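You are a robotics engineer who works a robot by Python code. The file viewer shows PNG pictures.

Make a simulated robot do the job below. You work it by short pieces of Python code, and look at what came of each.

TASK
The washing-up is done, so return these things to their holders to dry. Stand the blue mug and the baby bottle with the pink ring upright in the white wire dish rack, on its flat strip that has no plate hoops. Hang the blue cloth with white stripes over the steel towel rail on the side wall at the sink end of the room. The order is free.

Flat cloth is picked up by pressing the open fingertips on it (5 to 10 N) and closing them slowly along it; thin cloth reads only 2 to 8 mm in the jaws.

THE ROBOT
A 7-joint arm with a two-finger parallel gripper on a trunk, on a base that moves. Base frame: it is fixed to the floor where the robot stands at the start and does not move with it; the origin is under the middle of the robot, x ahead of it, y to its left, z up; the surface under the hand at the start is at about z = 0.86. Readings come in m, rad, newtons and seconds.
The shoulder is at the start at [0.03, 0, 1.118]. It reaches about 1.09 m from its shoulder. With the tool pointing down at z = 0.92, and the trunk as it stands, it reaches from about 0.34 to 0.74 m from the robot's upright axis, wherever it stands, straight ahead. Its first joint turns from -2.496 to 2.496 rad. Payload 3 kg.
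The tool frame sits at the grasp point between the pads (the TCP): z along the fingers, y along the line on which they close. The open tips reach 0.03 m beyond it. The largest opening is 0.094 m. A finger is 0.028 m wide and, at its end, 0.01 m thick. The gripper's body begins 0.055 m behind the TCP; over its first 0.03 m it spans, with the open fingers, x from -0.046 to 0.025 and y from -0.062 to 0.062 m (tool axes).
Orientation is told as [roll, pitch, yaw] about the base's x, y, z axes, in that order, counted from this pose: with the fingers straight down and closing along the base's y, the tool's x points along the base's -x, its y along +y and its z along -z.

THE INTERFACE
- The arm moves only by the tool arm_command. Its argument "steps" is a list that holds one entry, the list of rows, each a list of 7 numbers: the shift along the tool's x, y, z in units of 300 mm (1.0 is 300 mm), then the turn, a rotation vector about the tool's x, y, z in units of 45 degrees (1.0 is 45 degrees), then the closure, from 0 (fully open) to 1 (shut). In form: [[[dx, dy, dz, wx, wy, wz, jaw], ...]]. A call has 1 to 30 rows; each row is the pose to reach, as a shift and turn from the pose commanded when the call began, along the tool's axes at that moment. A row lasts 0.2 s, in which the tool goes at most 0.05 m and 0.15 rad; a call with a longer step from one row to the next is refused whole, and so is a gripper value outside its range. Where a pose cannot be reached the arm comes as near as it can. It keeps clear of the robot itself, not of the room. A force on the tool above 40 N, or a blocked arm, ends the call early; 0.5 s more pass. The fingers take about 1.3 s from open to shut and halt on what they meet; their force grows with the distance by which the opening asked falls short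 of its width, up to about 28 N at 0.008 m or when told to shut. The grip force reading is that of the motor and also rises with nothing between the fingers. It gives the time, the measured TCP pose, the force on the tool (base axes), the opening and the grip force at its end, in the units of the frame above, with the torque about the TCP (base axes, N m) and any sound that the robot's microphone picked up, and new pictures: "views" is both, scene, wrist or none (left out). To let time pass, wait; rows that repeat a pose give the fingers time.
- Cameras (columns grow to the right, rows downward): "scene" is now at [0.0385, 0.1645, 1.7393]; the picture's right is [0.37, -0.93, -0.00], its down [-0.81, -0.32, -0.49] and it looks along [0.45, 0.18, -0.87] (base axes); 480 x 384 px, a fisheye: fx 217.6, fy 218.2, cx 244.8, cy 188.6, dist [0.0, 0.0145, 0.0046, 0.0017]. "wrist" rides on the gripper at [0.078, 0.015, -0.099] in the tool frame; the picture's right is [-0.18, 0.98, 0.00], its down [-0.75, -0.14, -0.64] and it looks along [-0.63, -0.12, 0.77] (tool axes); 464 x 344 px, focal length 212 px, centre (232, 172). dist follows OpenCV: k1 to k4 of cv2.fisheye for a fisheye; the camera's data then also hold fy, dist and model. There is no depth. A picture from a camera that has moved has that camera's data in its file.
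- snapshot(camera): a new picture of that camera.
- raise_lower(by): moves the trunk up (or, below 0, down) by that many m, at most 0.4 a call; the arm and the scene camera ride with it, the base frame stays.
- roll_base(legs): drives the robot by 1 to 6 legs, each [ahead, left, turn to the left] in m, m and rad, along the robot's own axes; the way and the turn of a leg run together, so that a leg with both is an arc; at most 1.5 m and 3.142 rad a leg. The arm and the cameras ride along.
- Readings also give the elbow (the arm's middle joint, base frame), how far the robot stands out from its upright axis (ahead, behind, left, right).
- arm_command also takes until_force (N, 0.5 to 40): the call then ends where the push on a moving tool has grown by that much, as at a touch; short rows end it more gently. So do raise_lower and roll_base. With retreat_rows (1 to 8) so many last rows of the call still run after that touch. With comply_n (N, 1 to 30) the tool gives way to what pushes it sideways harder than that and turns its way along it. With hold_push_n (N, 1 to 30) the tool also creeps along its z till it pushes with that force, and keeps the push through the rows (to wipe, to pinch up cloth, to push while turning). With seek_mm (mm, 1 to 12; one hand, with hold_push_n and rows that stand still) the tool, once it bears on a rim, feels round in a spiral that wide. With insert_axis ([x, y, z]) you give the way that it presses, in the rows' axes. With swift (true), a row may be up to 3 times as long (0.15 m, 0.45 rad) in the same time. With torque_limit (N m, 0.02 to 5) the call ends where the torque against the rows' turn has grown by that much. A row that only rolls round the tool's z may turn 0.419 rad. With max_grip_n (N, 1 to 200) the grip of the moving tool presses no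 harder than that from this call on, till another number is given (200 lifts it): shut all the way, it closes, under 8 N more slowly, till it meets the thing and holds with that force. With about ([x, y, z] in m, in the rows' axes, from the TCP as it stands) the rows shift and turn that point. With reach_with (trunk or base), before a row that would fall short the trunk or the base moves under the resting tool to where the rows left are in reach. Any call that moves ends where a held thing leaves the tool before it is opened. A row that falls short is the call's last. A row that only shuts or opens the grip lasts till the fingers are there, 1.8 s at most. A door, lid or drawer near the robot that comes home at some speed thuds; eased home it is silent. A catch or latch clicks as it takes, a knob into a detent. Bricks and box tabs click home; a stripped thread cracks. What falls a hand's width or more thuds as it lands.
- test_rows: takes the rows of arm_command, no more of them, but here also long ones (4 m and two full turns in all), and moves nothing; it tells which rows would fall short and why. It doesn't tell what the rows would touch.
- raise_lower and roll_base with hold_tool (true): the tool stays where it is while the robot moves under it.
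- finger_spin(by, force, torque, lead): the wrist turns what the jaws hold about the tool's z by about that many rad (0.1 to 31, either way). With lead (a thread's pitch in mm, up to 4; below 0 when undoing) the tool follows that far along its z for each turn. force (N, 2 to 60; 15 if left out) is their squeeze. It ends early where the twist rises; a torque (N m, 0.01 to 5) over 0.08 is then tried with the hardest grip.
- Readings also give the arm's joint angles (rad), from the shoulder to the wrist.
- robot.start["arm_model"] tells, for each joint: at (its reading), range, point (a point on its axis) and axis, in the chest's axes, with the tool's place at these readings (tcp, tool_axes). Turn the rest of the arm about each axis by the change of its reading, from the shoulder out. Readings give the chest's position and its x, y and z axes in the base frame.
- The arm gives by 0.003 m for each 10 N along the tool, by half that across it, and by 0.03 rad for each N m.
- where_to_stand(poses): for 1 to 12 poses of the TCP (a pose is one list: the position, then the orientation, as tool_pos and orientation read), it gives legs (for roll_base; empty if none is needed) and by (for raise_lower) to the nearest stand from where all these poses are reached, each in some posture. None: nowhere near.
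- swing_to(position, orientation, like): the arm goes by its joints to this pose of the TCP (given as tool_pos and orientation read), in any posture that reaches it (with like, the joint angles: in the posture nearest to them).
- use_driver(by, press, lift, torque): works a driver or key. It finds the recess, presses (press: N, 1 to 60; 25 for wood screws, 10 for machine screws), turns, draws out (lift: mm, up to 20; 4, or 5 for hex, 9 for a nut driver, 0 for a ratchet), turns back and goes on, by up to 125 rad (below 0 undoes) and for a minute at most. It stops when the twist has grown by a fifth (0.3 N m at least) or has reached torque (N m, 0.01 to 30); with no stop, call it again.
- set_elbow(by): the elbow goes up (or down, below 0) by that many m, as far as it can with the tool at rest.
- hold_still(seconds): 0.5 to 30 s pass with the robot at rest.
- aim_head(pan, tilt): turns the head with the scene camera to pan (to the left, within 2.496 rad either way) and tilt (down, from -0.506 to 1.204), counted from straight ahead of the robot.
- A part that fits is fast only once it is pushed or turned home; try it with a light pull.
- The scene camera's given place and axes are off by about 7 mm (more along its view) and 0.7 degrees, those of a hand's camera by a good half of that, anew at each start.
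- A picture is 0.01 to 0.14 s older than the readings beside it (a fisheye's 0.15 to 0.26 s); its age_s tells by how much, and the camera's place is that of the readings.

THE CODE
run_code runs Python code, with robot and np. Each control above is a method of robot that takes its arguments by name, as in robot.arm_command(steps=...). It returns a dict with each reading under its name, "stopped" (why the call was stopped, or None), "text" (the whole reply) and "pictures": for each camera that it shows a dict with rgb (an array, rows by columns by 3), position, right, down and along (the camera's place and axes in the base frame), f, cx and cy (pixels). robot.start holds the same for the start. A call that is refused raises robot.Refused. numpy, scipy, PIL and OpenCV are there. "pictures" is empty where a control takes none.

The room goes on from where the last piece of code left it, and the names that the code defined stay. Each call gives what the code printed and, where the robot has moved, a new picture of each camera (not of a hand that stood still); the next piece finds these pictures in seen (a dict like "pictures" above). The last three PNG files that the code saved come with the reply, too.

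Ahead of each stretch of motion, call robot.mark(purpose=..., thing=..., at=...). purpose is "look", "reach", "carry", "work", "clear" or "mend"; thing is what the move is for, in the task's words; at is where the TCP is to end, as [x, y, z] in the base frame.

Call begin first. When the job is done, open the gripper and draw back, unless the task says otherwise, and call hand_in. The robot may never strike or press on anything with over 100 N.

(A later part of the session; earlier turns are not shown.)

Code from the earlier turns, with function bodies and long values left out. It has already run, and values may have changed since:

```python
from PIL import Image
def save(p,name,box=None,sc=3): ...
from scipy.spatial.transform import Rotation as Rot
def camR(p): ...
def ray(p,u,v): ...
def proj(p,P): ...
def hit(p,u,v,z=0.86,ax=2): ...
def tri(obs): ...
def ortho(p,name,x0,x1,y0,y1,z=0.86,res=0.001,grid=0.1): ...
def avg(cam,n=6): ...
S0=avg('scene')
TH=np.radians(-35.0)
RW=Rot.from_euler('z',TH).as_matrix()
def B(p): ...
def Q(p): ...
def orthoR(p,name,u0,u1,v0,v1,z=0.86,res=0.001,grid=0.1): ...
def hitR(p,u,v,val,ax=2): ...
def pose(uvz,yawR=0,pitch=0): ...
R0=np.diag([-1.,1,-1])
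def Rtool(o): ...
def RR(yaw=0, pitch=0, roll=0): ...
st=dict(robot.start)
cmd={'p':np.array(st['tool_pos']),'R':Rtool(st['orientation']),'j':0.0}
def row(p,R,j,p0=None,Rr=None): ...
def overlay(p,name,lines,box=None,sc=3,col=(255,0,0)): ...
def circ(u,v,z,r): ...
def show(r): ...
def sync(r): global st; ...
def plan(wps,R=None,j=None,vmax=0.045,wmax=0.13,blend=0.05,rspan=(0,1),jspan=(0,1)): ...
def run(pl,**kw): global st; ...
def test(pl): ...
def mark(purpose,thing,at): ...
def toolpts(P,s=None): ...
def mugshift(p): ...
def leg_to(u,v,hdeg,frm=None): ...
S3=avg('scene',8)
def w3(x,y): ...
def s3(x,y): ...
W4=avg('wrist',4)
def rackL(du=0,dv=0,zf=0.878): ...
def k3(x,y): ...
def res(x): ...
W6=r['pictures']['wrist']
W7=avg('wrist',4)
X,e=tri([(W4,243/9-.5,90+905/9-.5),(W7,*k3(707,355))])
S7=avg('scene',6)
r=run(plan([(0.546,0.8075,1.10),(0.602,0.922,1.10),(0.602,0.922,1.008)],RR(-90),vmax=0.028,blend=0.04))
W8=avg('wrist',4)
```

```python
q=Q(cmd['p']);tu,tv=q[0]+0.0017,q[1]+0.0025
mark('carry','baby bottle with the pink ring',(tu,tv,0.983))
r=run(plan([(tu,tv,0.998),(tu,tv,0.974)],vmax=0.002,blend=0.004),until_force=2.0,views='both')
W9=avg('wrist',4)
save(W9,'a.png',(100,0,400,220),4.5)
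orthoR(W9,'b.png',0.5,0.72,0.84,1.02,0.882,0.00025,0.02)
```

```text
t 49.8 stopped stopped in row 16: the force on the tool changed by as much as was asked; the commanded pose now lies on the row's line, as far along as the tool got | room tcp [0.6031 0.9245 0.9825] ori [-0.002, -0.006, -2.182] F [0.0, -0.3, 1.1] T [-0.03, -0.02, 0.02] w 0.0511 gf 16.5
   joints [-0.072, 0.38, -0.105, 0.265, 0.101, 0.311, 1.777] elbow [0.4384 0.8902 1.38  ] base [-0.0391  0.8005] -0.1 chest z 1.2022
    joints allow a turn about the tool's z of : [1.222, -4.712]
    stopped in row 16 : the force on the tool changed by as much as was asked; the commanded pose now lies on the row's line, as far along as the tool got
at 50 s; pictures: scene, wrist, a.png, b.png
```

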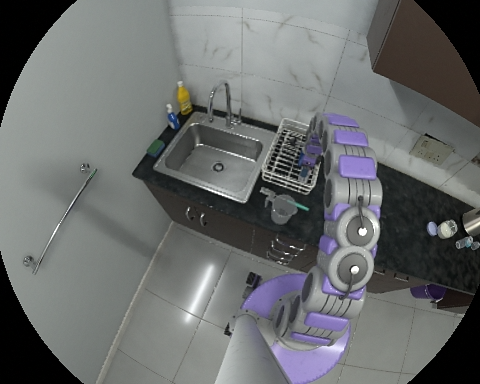

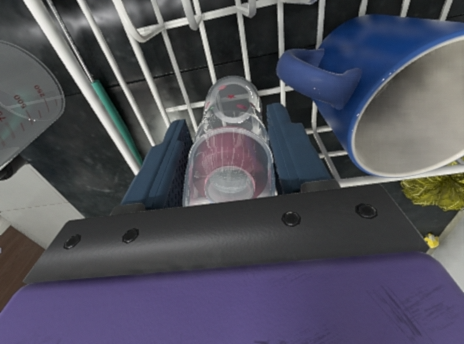

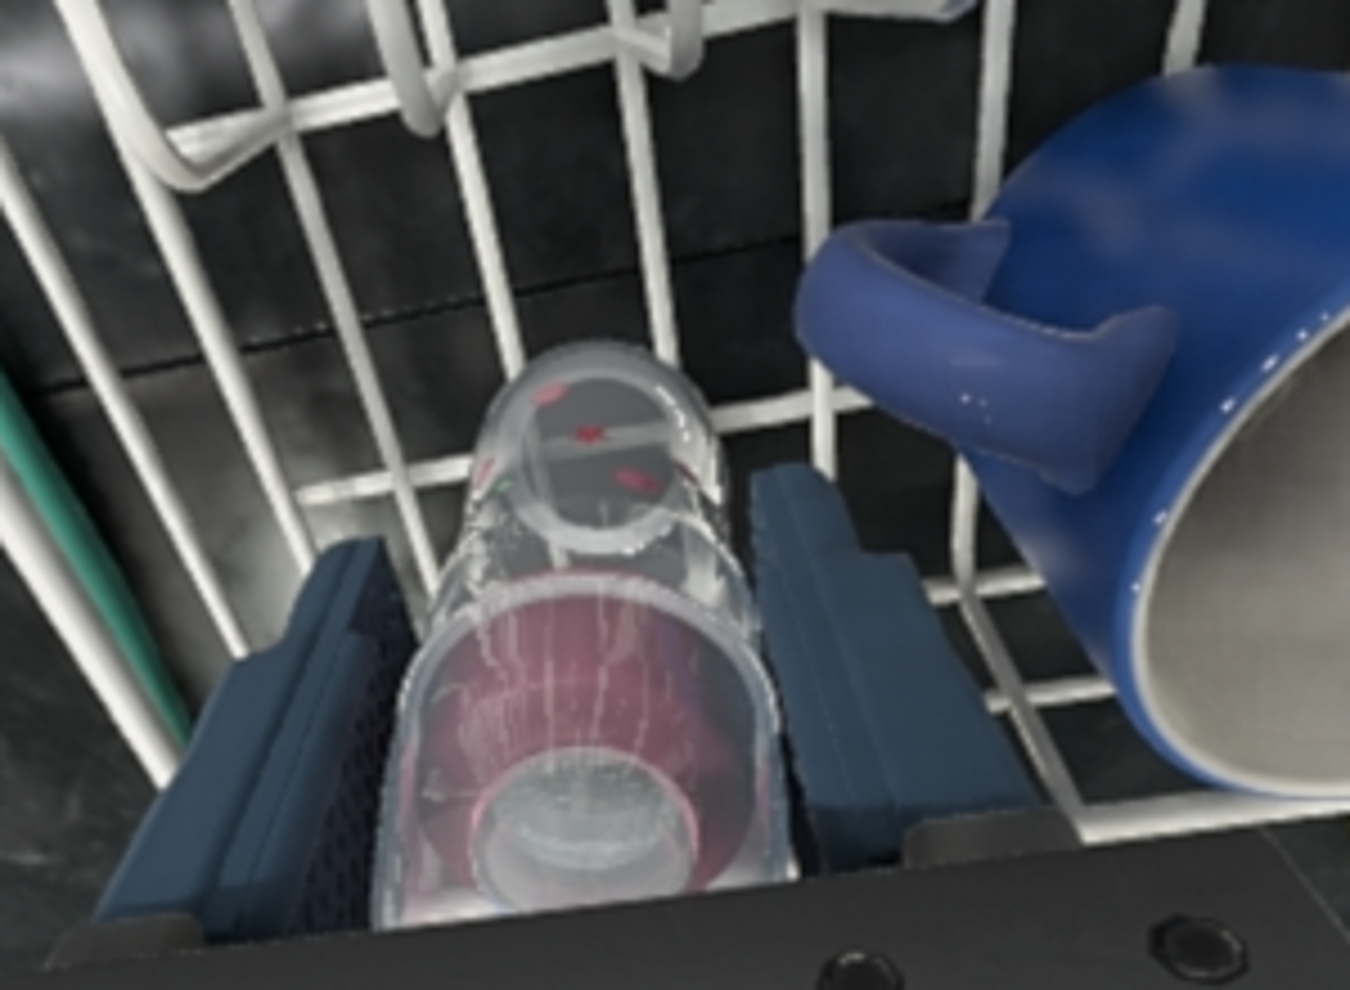

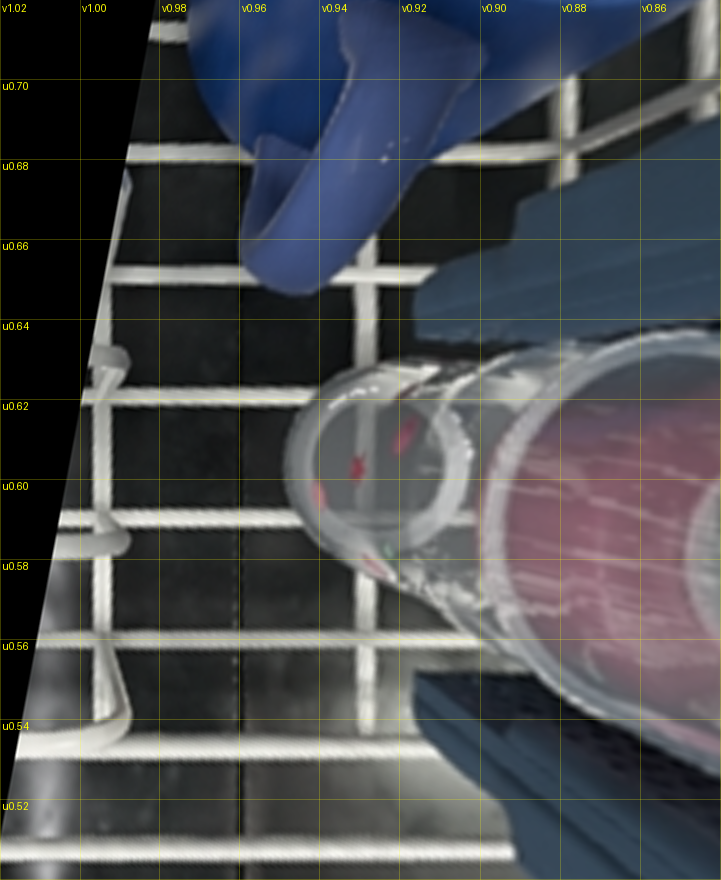

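```python
q=Q(cmd['p'])
pl=plan([(q[0]+0.0022,q[1]+0.001,q[2])],vmax=0.002)
r=run(pl)
mark('clear','baby bottle with the pink ring',(0.605,0.925,1.09))
cmd['j']=0.32
r=run([(cmd['p'],cmd['R'],0.32)])
W10=avg('wrist',4)
save(W10,'a.png',(100,0,400,220),4.5)
orthoR(W10,'b.png',0.5,0.72,0.84,1.02,0.882,0.00025,0.02)
```

```text
t 50.5 stopped None | room tcp [0.6052 0.9267 0.9827] ori [-0.002, -0.006, -2.182] F [0.1, 0.4, -0.1] T [-0.04, -0.02, 0.04] w 0.0511 gf 16.4
   joints [-0.072, 0.382, -0.105, 0.26, 0.099, 0.316, 1.778] elbow [0.4366 0.8911 1.3781] base [-0.0391  0.8005] -0.1 chest z 1.2021
    joints allow a turn about the tool's z of : [1.222, -5.061]
t 51.1 stopped None | room tcp [0.6057 0.9248 0.9821] ori [0.004, -0.002, -2.182] F [0.3, 0.0, 0.6] T [0.05, -0.01, 0.03] w 0.0639 gf 0.1
   joints [-0.072, 0.382, -0.103, 0.264, 0.101, 0.309, 1.775] elbow [0.4392 0.8912 1.3788] base [-0.0391  0.8005] -0.1 chest z 1.2022
    mean force : [-0.06, -0.2, -0.42]
    joints allow a turn about the tool's z of : [1.222, -5.061]
at 51 s; pictures: scene, wrist, a.png, b.png
```

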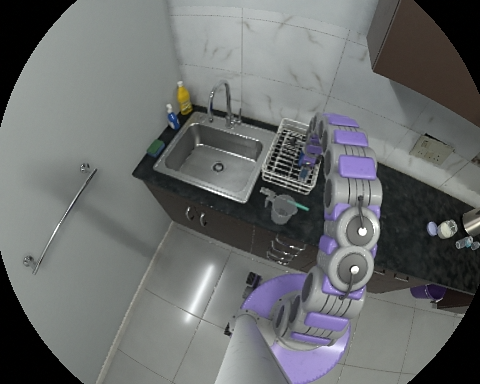

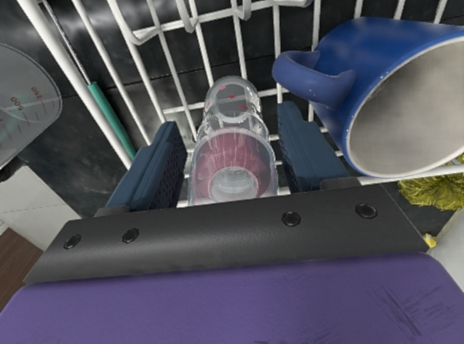

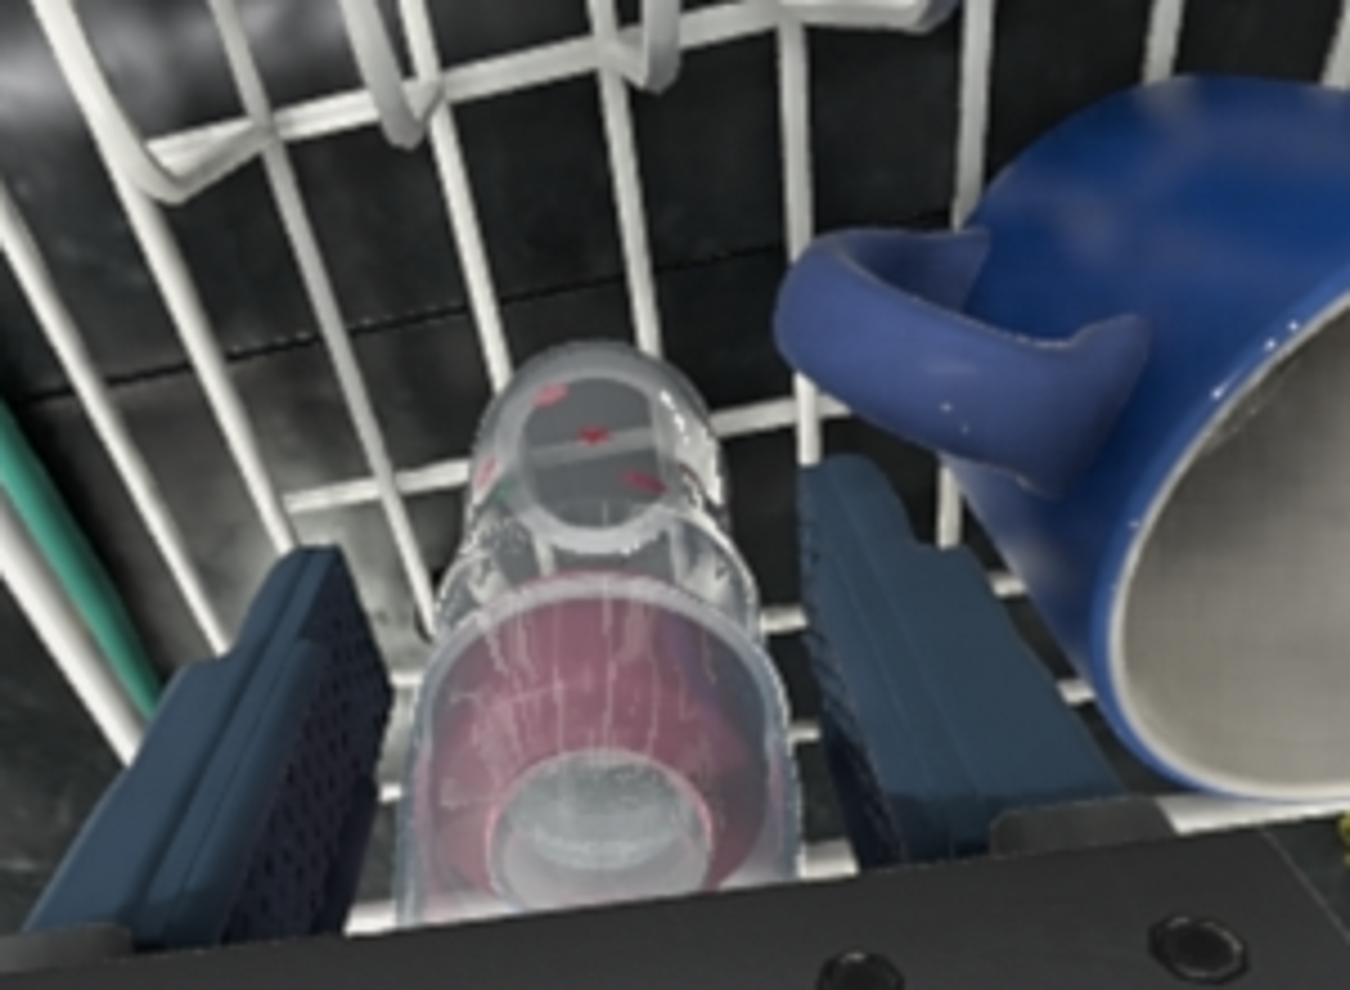

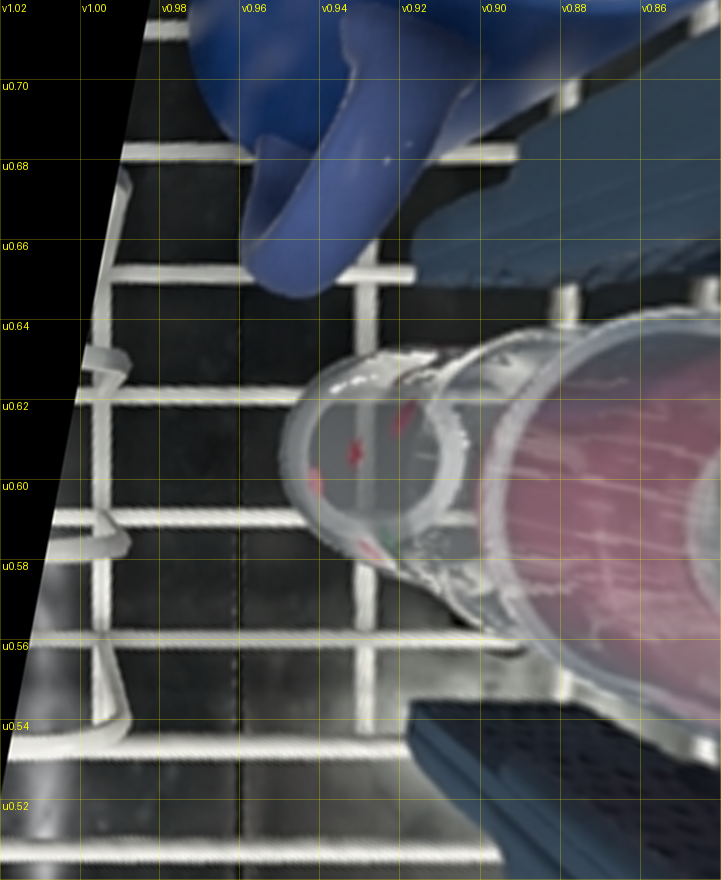

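```python
q=Q(cmd['p'])
r=run(plan([(q[0],q[1],1.075)],vmax=0.02))
if not r['stopped']:
    pl=plan([(0.57,0.88,1.09),(0.381,0.647,1.02),(0.381,0.647,0.925)],RR(-90),j=0.33,vmax=0.042,blend=0.07)
    test(pl+[(B((0.381,0.647,0.885)),RR(-90),0.33)])
    mark('reach','blue cloth with white stripes',(0.381,0.647,0.892))
    r=run(pl,max_grip_n=200)
W11=avg('wrist',4);S11=avg('scene',6)
orthoR(W11,'a.png',0.25,0.6,0.48,0.8,0.862,0.0005,0.05)
save(S11,'b.png',(255,110,345,210),10)
def s3r(x,y): return (10+x/8-.5,150+y/8-.5)
def s0r(x,y): return (80+x/14-.5,35+y/14-.5)
for n,a,b in (('endR',(692,152),(1020,264)),('endL',(190,995),(125,676)),('roseR',(600,145),(960,228)),('roseL',(145,890),(155,600))):
    X,e=tri([(S3,*s3r(*a)),(S0,*s0r(*b))]);print(n,Q(X),e, hitR(S3,*s3r(*a),1.148))
```

```text
t 53.2 stopped None | room tcp [0.6066 0.9246 1.0727] ori [0.004, -0.002, -2.182] F [-0.1, 0.2, 0.2] T [-0.01, -0.03, 0.01] w 0.0639 gf 0.1
   joints [-0.079, 0.332, -0.094, 0.258, 0.112, 0.368, 1.763] elbow [0.4201 0.8896 1.4416] base [-0.0391  0.8005] -0.1 chest z 1.2021
    joints allow a turn about the tool's z of : [1.222, -4.712]
every row is in reach
t 57.0 stopped None | room tcp [0.3806 0.6471 0.9263] ori [-0.003, 0.007, -2.181] F [-0.3, -0.2, 0.2] T [0.02, 0.03, -0.02] w 0.0639 gf 0.0
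   joints [0.379, 0.295, 0.016, 0.529, -0.108, 0.047, 1.278] elbow [0.352  0.6542 1.3851] base [-0.0391  0.8005] -0.1 chest z 1.2019
    joints allow a turn about the tool's z of : [2.793, -5.061]
endR [0.1741 1.687  1.1349] [array([-0.3,  0.4]), array([ 0.3, -0.2])] [0.1725 1.6717 1.148 ]
endL [-0.3099  1.6792  1.1421] [array([ 0.2, -0.1]), array([-0.1, -0. ])] [-0.3079  1.6729  1.148 ]
roseR [0.1552 1.7418 1.1449] [array([ 0.1, -0.1]), array([-0.1,  0. ])] [0.1537 1.7378 1.148 ]
roseL [-0.2886  1.7379  1.1485] [array([ 0.3, -0.2]), array([-0.2, -0. ])] [-0.2903  1.7395  1.148 ]
at 57 s; pictures: scene, wrist, a.png, b.png
```

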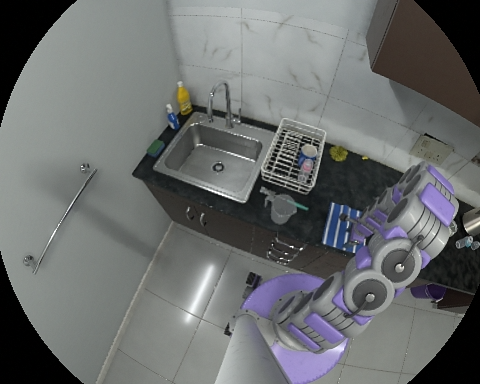

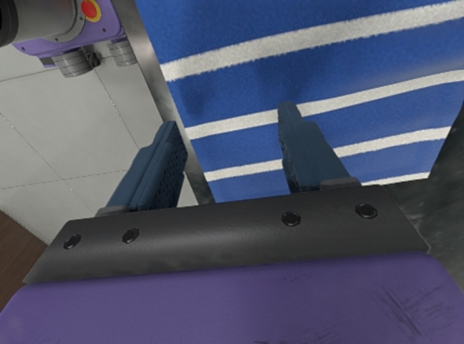

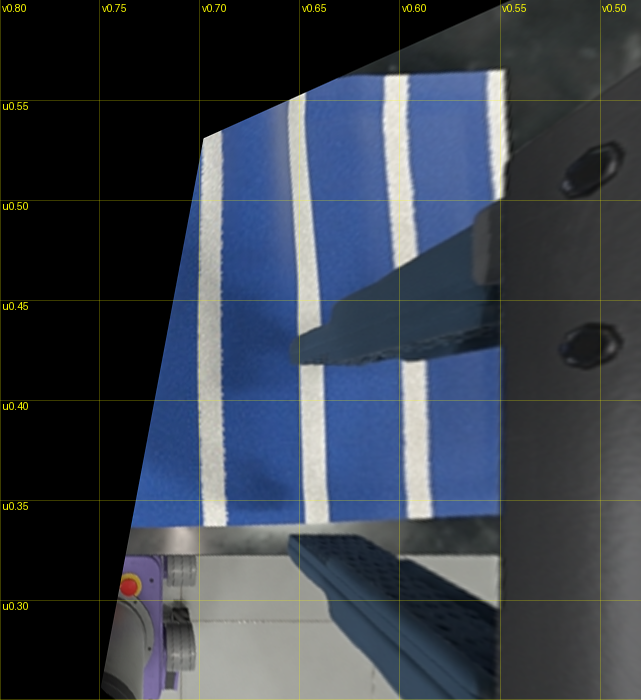

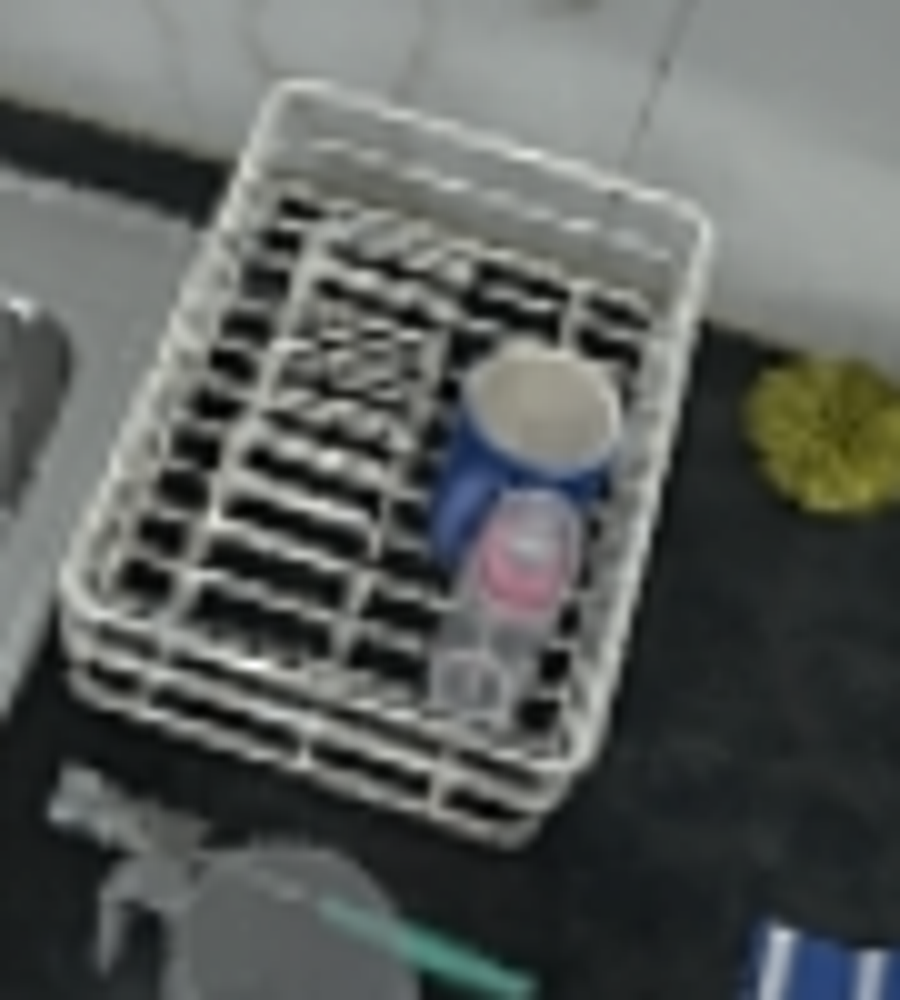

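```python
mark('reach','blue cloth with white stripes',(0.388,0.646,0.892))
r=run(plan([(0.388,0.646,0.908),(0.388,0.646,0.878)],vmax=0.004,blend=0.01),until_force=4.5)
if r['stopped']:
    mark('work','blue cloth with white stripes',(0.388,0.646,0.892))
    js=[0.33]*2+list(np.linspace(0.33,1,15)[1:])+[1.0]*2
    r=run([(cmd['p'],cmd['R'],j) for j in js],hold_push_n=7)
W12=avg('wrist',3);save(W12,'a.png',None,3)
```

```text
t 59.7 stopped stopped in row 11: the force on the tool changed by as much as was asked; the commanded pose now lies on the row's line, as far along as the tool got | room tcp [0.3889 0.6465 0.8942] ori [-0.001, 0.007, -2.181] F [0.1, -0.4, 2.4] T [0.0, 0.01, 0.0] w 0.0611 gf 0.6
   joints [0.37, 0.328, 0.014, 0.511, -0.096, 0.037, 1.274] elbow [0.3654 0.6471 1.3544] base [-0.0391  0.8005] -0.1 chest z 1.202
    joints allow a turn about the tool's z of : [2.793, -5.061]
    stopped in row 11 : the force on the tool changed by as much as was asked; the commanded pose now lies on the row's line, as far along as the tool got
t 70.2 stopped None | room tcp [0.3887 0.6462 0.8932] ori [0.006, 0.011, -2.182] F [-0.3, 1.7, 7.0] T [0.0, 0.06, 0.03] w 0.0086 gf 12.4
   joints [0.375, 0.328, 0.019, 0.513, -0.099, 0.033, 1.267] elbow [0.3637 0.6478 1.3549] base [-0.0391  0.8005] -0.1 chest z 1.2012
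    mean force : [0.13, 0.23, 6.77]
    joints allow a turn about the tool's z of : [2.793, -5.061]
at 70 s; pictures: scene, wrist, a.png
```

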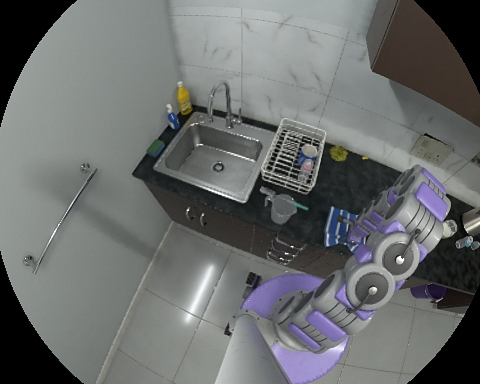

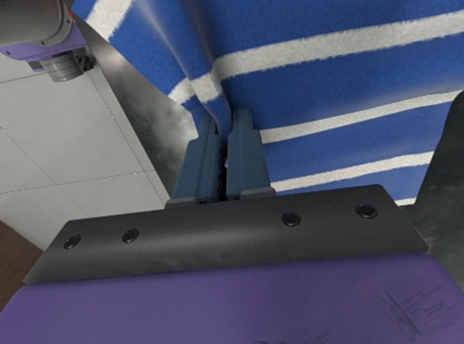

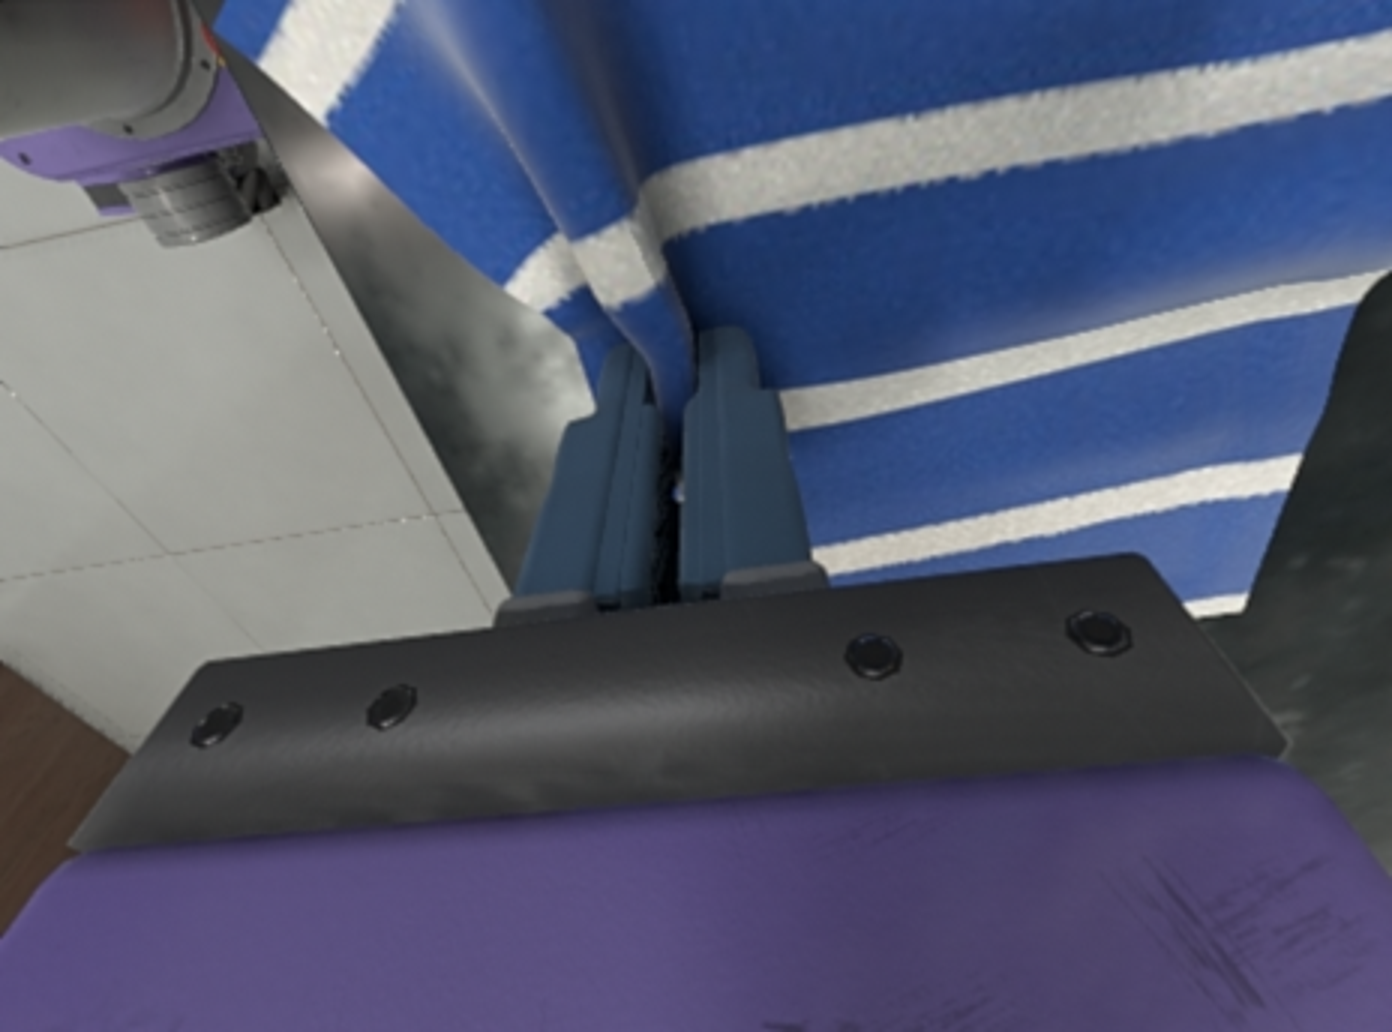

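```python
def RT(head,tilt): return RW@Rot.from_euler('z',head,degrees=True).as_matrix()@Rot.from_euler('y',-tilt,degrees=True).as_matrix()@Rot.from_euler('z',-90,degrees=True).as_matrix()@R0
pl=plan([(0.395,0.648,0.96),(0.49,0.70,1.16)],RT(0,45),j=1.0,vmax=0.016,blend=0.06,rspan=(0.25,1))
test(pl)
bx=np.array([-0.039,0.80,0])
test([(B(bx+[d,0,z]),RT(0,t),1.0) for d,z,t in ((0.53,1.25,45),(0.6,1.36,45),(0.67,1.36,45),(0.67,1.22,45),(0.58,1.18,45),(0.57,1.12,70))])
mark('carry','blue cloth with white stripes',(0.49,0.70,1.16))
r=run(pl)
W13=avg('wrist',3);S13=avg('scene',6);save(W13,'a.png',None,2.5);save(S13,'b.png',(290,130,420,260),8)
```

```text
every row is in reach
would fall short: row 6 (row 6: joint 4 at its end (1 is at the shoulder); short by 0.032 m and 0.227 rad; the last pose is in reach with the trunk moved by 0.15 m; with reach_with the robot looks for a place from which the rows are in reach)
t 75.4 stopped None | room tcp [0.4907 0.7024 1.1567] ori [0.783, -0.009, -2.185] F [-0.8, -0.8, 0.2] T [0.01, -0.01, 0.0] w 0.0075 gf 8.7
   joints [0.309, 0.103, 0.155, 0.628, -0.133, -0.134, 1.197] elbow [0.2224 0.6771 1.5254] base [-0.0391  0.8005] -0.1 chest z 1.2007
    joints allow a turn about the tool's z of : [3.316, -5.934]
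at 76 s; pictures: scene, wrist, a.png, b.png
```

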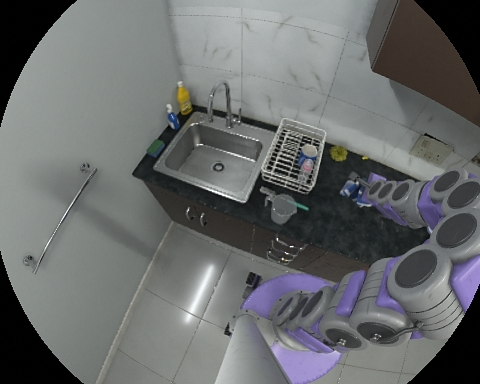

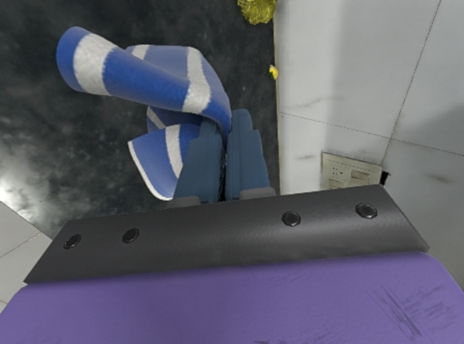

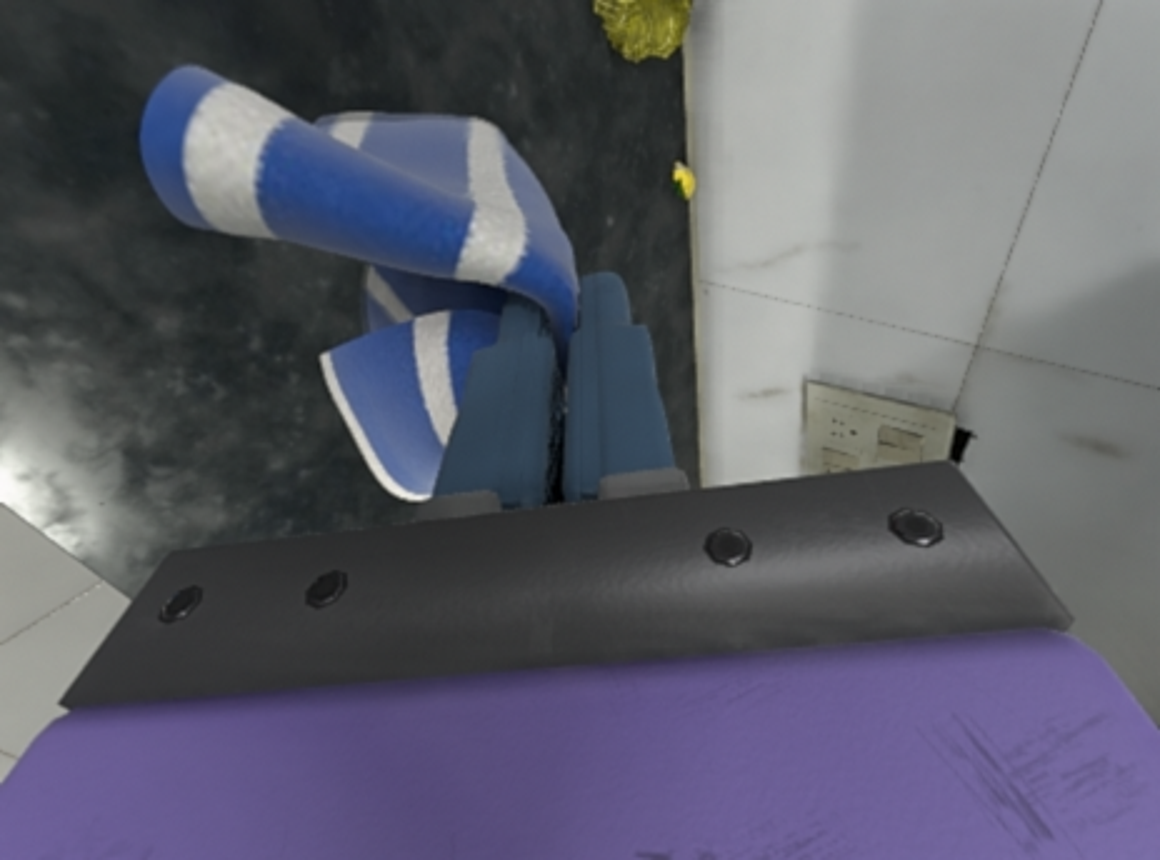

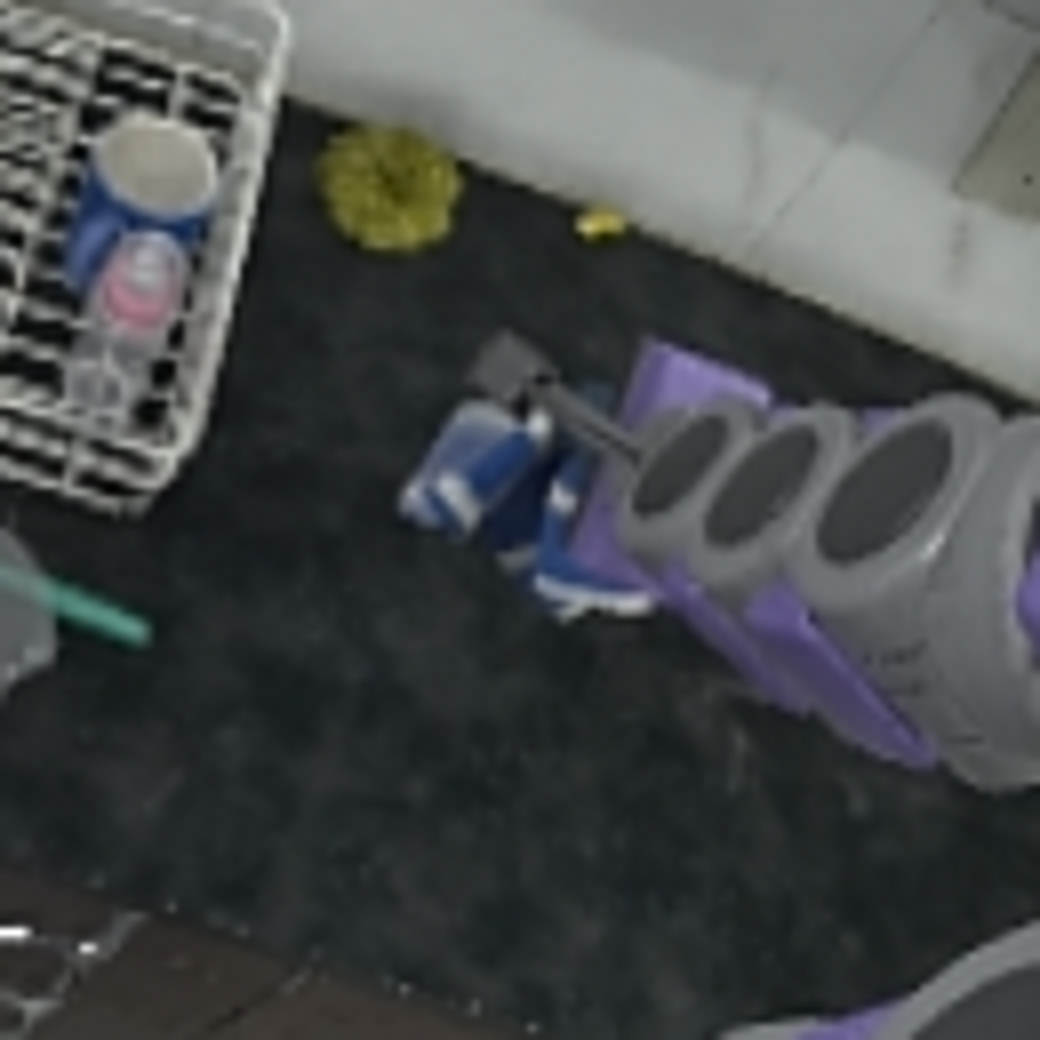

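```python
def w25(x,y): return (x/2.5-.5,y/2.5-.5)
def s13(x,y): return (290+x/8-.5,130+y/8-.5)
tip=Q(toolpts([0,0,0.03]));print('tip',tip,'cam',Q(W13['position']))
for n,a,b in (('Lwing stripe',(225,160),(455,500)),('Lwing end',(145,130),(440,520)),('stripe2',(490,255),(535,425)),('Rcorner',(322,357),(540,580)),('R stripe',(432,315),(562,497)),('botL',(345,125),(412,500)),('botM',(385,295),(515,562))):
    X,e=tri([(W13,*w25(*a)),(S13,*s13(*b))]);print(n,Q(X)-tip,e)
L=[B([tip+[du,dv,0],tip+[du,dv,-0.16]]) for du in (0,) for dv in (0,)]
L+=[B([tip+[0,-0.08,-0.16],tip+[0,0.08,-0.16],tip+[-0.05,0.08,-0.16],tip+[-0.05,-0.08,-0.16],tip+[0,-0.08,-0.16]])]
overlay(W13,'a.png',L,None,2.5);overlay(S13,'b.png',L,(320,160,390,230),14)
```

```text
tip [0.5118 0.7021 1.1354] cam [0.4311 0.7808 1.2383]
Lwing stripe [-0.0535  0.0604 -0.0353] [array([1.3, 9.4]), array([-0.9, -0.8])]
Lwing end [-0.0641  0.0669 -0.0373] [array([ 2. , 14.6]), array([-1.3, -1.2])]
stripe2 [ 0.004   0.0204 -0.0382] [array([-0., -0.]), array([ 0., -0.])]
Rcorner [-0.0442 -0.0093 -0.0899] [array([2.4, 3. ]), array([-0.8, -0. ])]
R stripe [-0.0041 -0.0093 -0.0756] [array([2.7, 3.2]), array([-0.9,  0.1])]
botL [ 0.0175  0.0479 -0.1465] [array([-0.6,  5. ]), array([-0.7, -0.9])]
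botM [ 0.0117 -0.0253 -0.1633] [array([0.3, 0.5]), array([-0.1, -0. ])]
at 76 s; pictures: a.png, b.png
```

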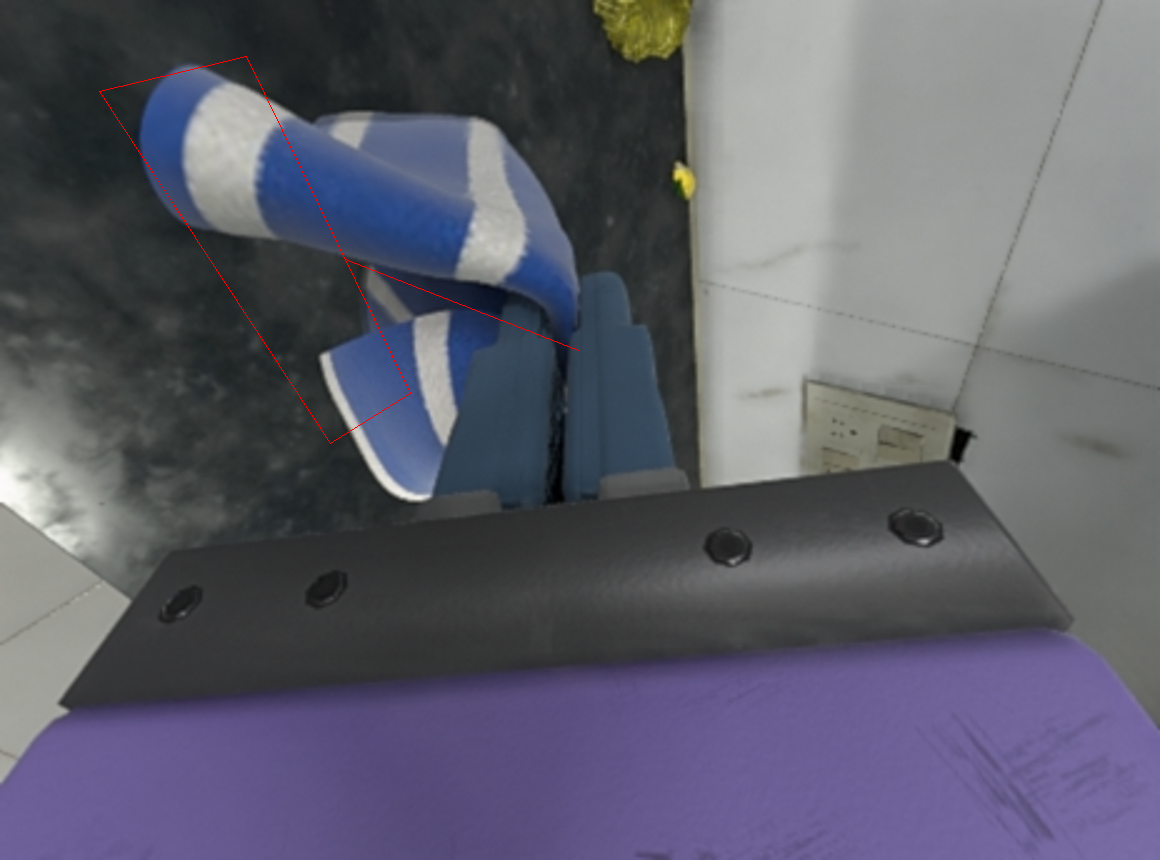

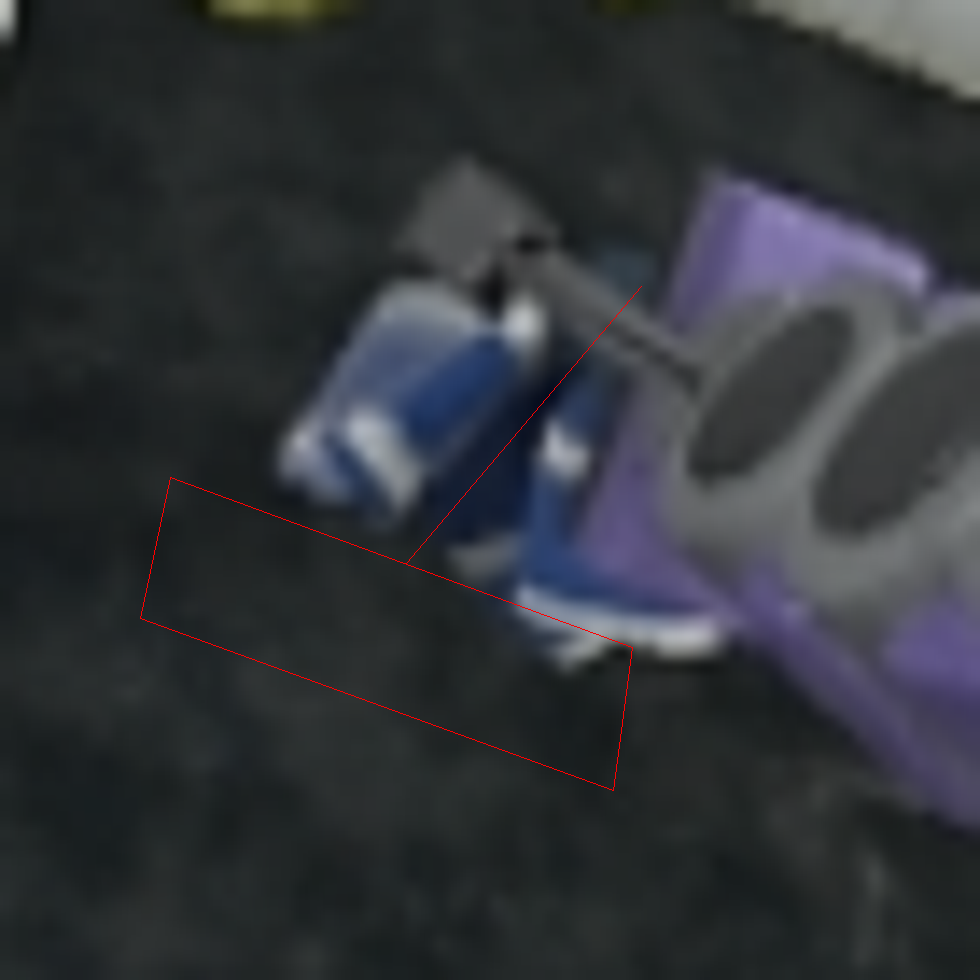

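```python
pl=plan([(0.49,0.70,1.37)],RT(0,45),vmax=0.025)
test(pl)
test([(B(bx+[d,-0.1,z]),RT(0,t),1.0) for d,z,t in ((0.53,1.37,45),(0.65,1.37,45),(0.75,1.37,45),(0.75,1.22,45),(0.66,1.18,55),(0.62,1.13,55))])
mark('carry','blue cloth with white stripes',(-0.07,1.49,1.37))
r=run(pl)
if not r['stopped']:
    l1=leg_to(-0.135,0.815,8)
    l2=leg_to(-0.17,0.96,90,frm=[*B((-0.135,0.815,0))[:2],TH+np.radians(8)]);print(l1,l2)
    r=robot.roll_base(legs=[l1,l2]);sync(r);show(r)
W14=avg('wrist',3);S14=avg('scene',6);save(W14,'a.png',None,2.5);save(S14,'b.png',(240,40,440,220),6)
```

```text
every row is in reach
every row is in reach
t 78.4 stopped None | room tcp [0.4918 0.6976 1.3708] ori [0.782, 0.003, -2.174] F [-0.6, 0.7, -0.9] T [0.02, 0.02, -0.01] w 0.0075 gf 9.1
   joints [0.248, -0.012, 0.12, 0.511, -0.005, 0.126, 1.237] elbow [0.1262 0.7208 1.6442] base [-0.0391  0.8005] -0.1 chest z 1.2025
    joints allow a turn about the tool's z of : [2.618, -5.061]
[-0.09470709291939486, 0.021091921089339983, 0.14076110196153102] [0.09431654873802738, 0.13257134694585682, 1.4311699866353502]
t 83.4 stopped None | room tcp [-0.0497  1.4869  1.3707] ori [0.784, 0.004, -0.629] F [0.3, 0.0, -0.5] T [0.05, -0.01, -0.04] w 0.0066 gf 6.0
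   joints [0.248, -0.012, 0.12, 0.511, -0.005, 0.126, 1.239] elbow [-0.0798  1.118   1.6417] base [-0.1619  0.9626] 88.9 chest z 1.2022
at 86 s; pictures: scene, wrist, a.png, b.png
```

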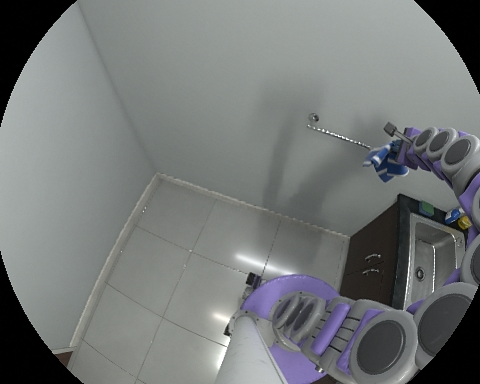

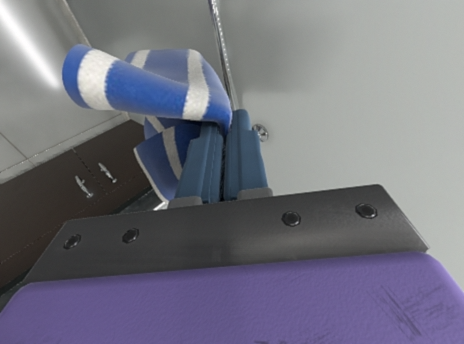

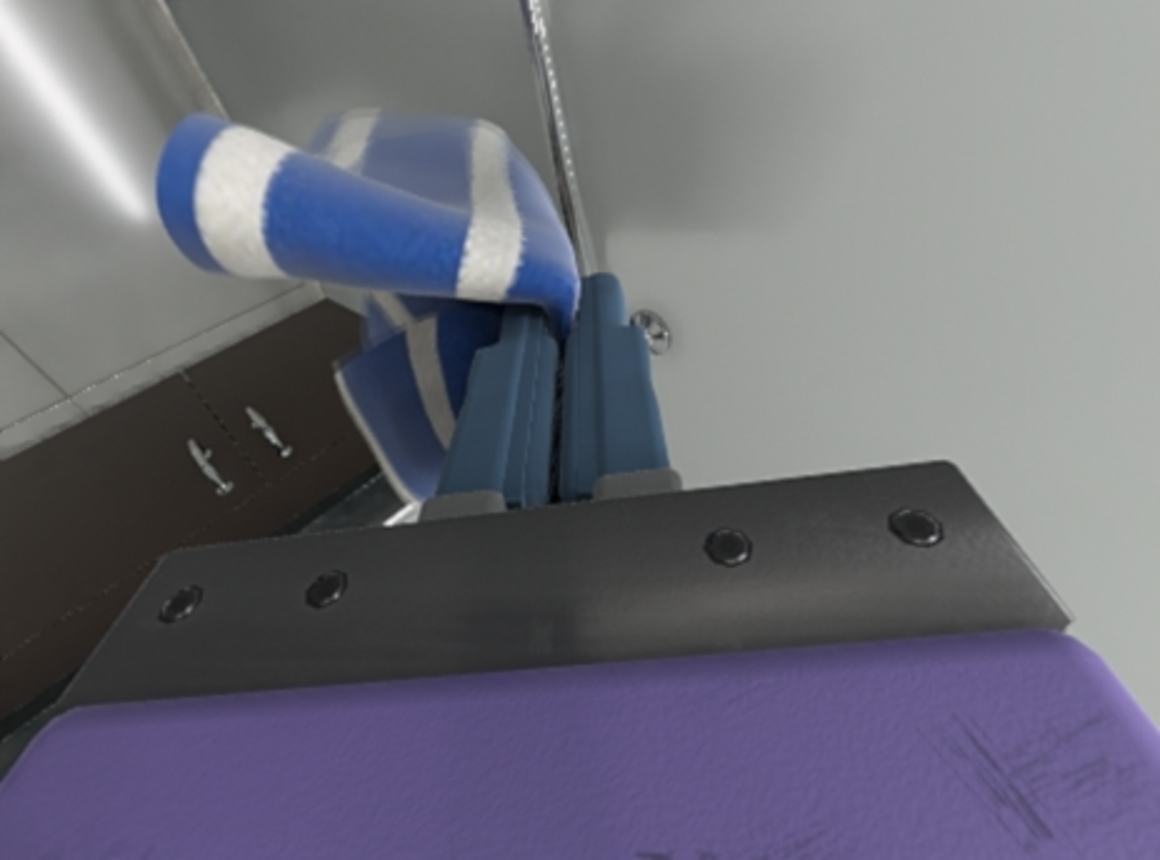

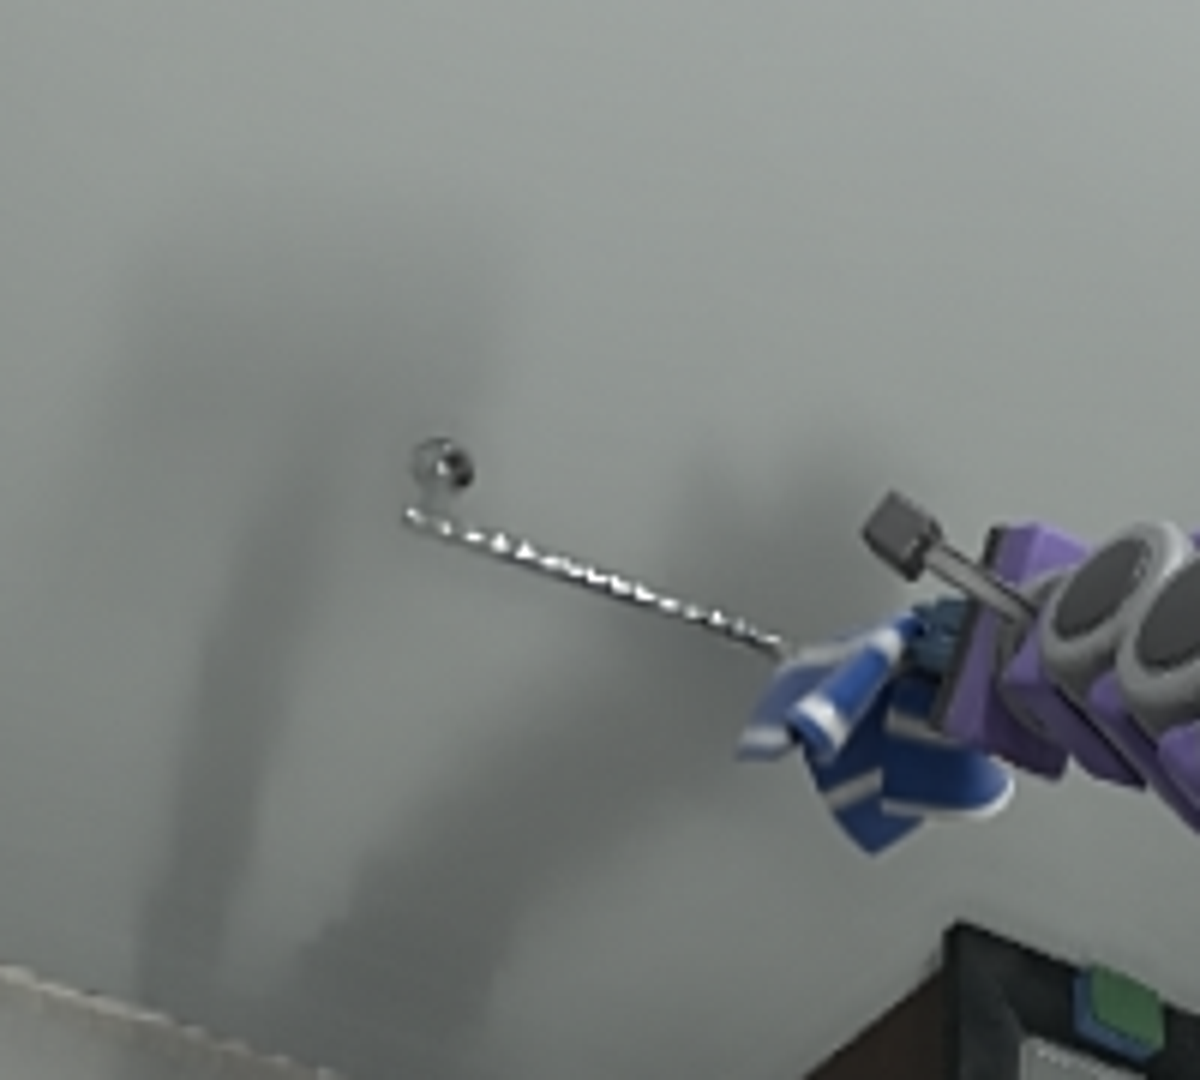

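```python
def s14(x,y): return (240+x/6-.5,40+y/6-.5)
for z in (1.135,1.148,1.16):
    print(z,'S',[hitR(S14,*s14(*q),z)[:2] for q in ((405,515),(600,580),(780,647),(442,464))],'W',[hitR(W14,*w25(*q),z)[:2] for q in ((533,5),(560,150),(587,265),(652,332))])
X,e=tri([(S14,*s14(442,464)),(S3,*s3r(145,890)),(S0,*s0r(155,600))]);print(Q(X),e)
print('counter corner',hitR(S14,*s14(955,920),0.86))
tip=Q(toolpts([0,0,0.03]));print('tip',tip)
for n,a,b in (('Lwing stripe',(232,215),(820,715)),('Rcorner',(338,368),(885,808)),('botR',(362,330),(873,855)),('R stripe',(422,322),(890,722)),('botM',(378,295),(832,805))):
    X,e=tri([(W14,*w25(*a)),(S14,*s14(*b))]);print(n,Q(X)-tip,e)
for dv in (-0.02,0,0.02): print(dv,hitR(S14,*s14(873,855),tip[1]+dv,1)-tip,hitR(S14,*s14(738,757),tip[1]+dv,1)-tip)
```

```text
1.135 S [array([-0.3182,  1.684 ]), array([-0.1767,  1.6831]), array([-0.0386,  1.6823]), array([-0.3018,  1.7496])] W [array([-0.1222,  1.7015]), array([-0.0408,  1.699 ]), array([0.0471, 1.7022]), array([0.1474, 1.768 ])]
1.148 S [array([-0.3184,  1.6692]), array([-0.18  ,  1.6684]), array([-0.0449,  1.6676]), array([-0.3025,  1.7334])] W [array([-0.1225,  1.6904]), array([-0.0443,  1.6879]), array([0.04 , 1.691]), array([0.1362, 1.7541])]
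1.16 S [array([-0.3187,  1.6557]), array([-0.1831,  1.6548]), array([-0.0507,  1.6541]), array([-0.303 ,  1.7186])] W [array([-0.1227,  1.6801]), array([-0.0476,  1.6777]), array([0.0333, 1.6807]), array([0.1257, 1.7413])]
[-0.2954  1.7507  1.1391] [array([ 1.7, -0.4]), array([-0. ,  0.2]), array([-0.5,  0.8])]
counter corner [0.2942 1.7366 0.86  ]
tip [-0.0494  1.5081  1.3495]
Lwing stripe [-0.0524 -0.0542 -0.0428] [array([1. , 5.3]), array([-0.8, -0.5])]
Rcorner [ 0.021  -0.0387 -0.105 ] [array([1.6, 3.5]), array([-1.1, -0.3])]
botR [ 0.052  -0.0039 -0.1829] [array([2.4, 7.8]), array([-2.7, -1.1])]
R stripe [ 0.005  -0.0123 -0.07  ] [array([1.2, 3.5]), array([-1. , -0.3])]
botM [ 0.0252  0.0106 -0.1706] [array([0.4, 1.5]), array([-0.5, -0.2])]
-0.02 [ 0.053  -0.02   -0.1647] [-0.0566 -0.02   -0.1283]
0 [ 0.0668  0.     -0.1874] [-0.0474  0.     -0.1495]
0.02 [ 0.0805  0.02   -0.2102] [-0.0382  0.02   -0.1708]
at 86 s; pictures: none, as the robot has not moved
```

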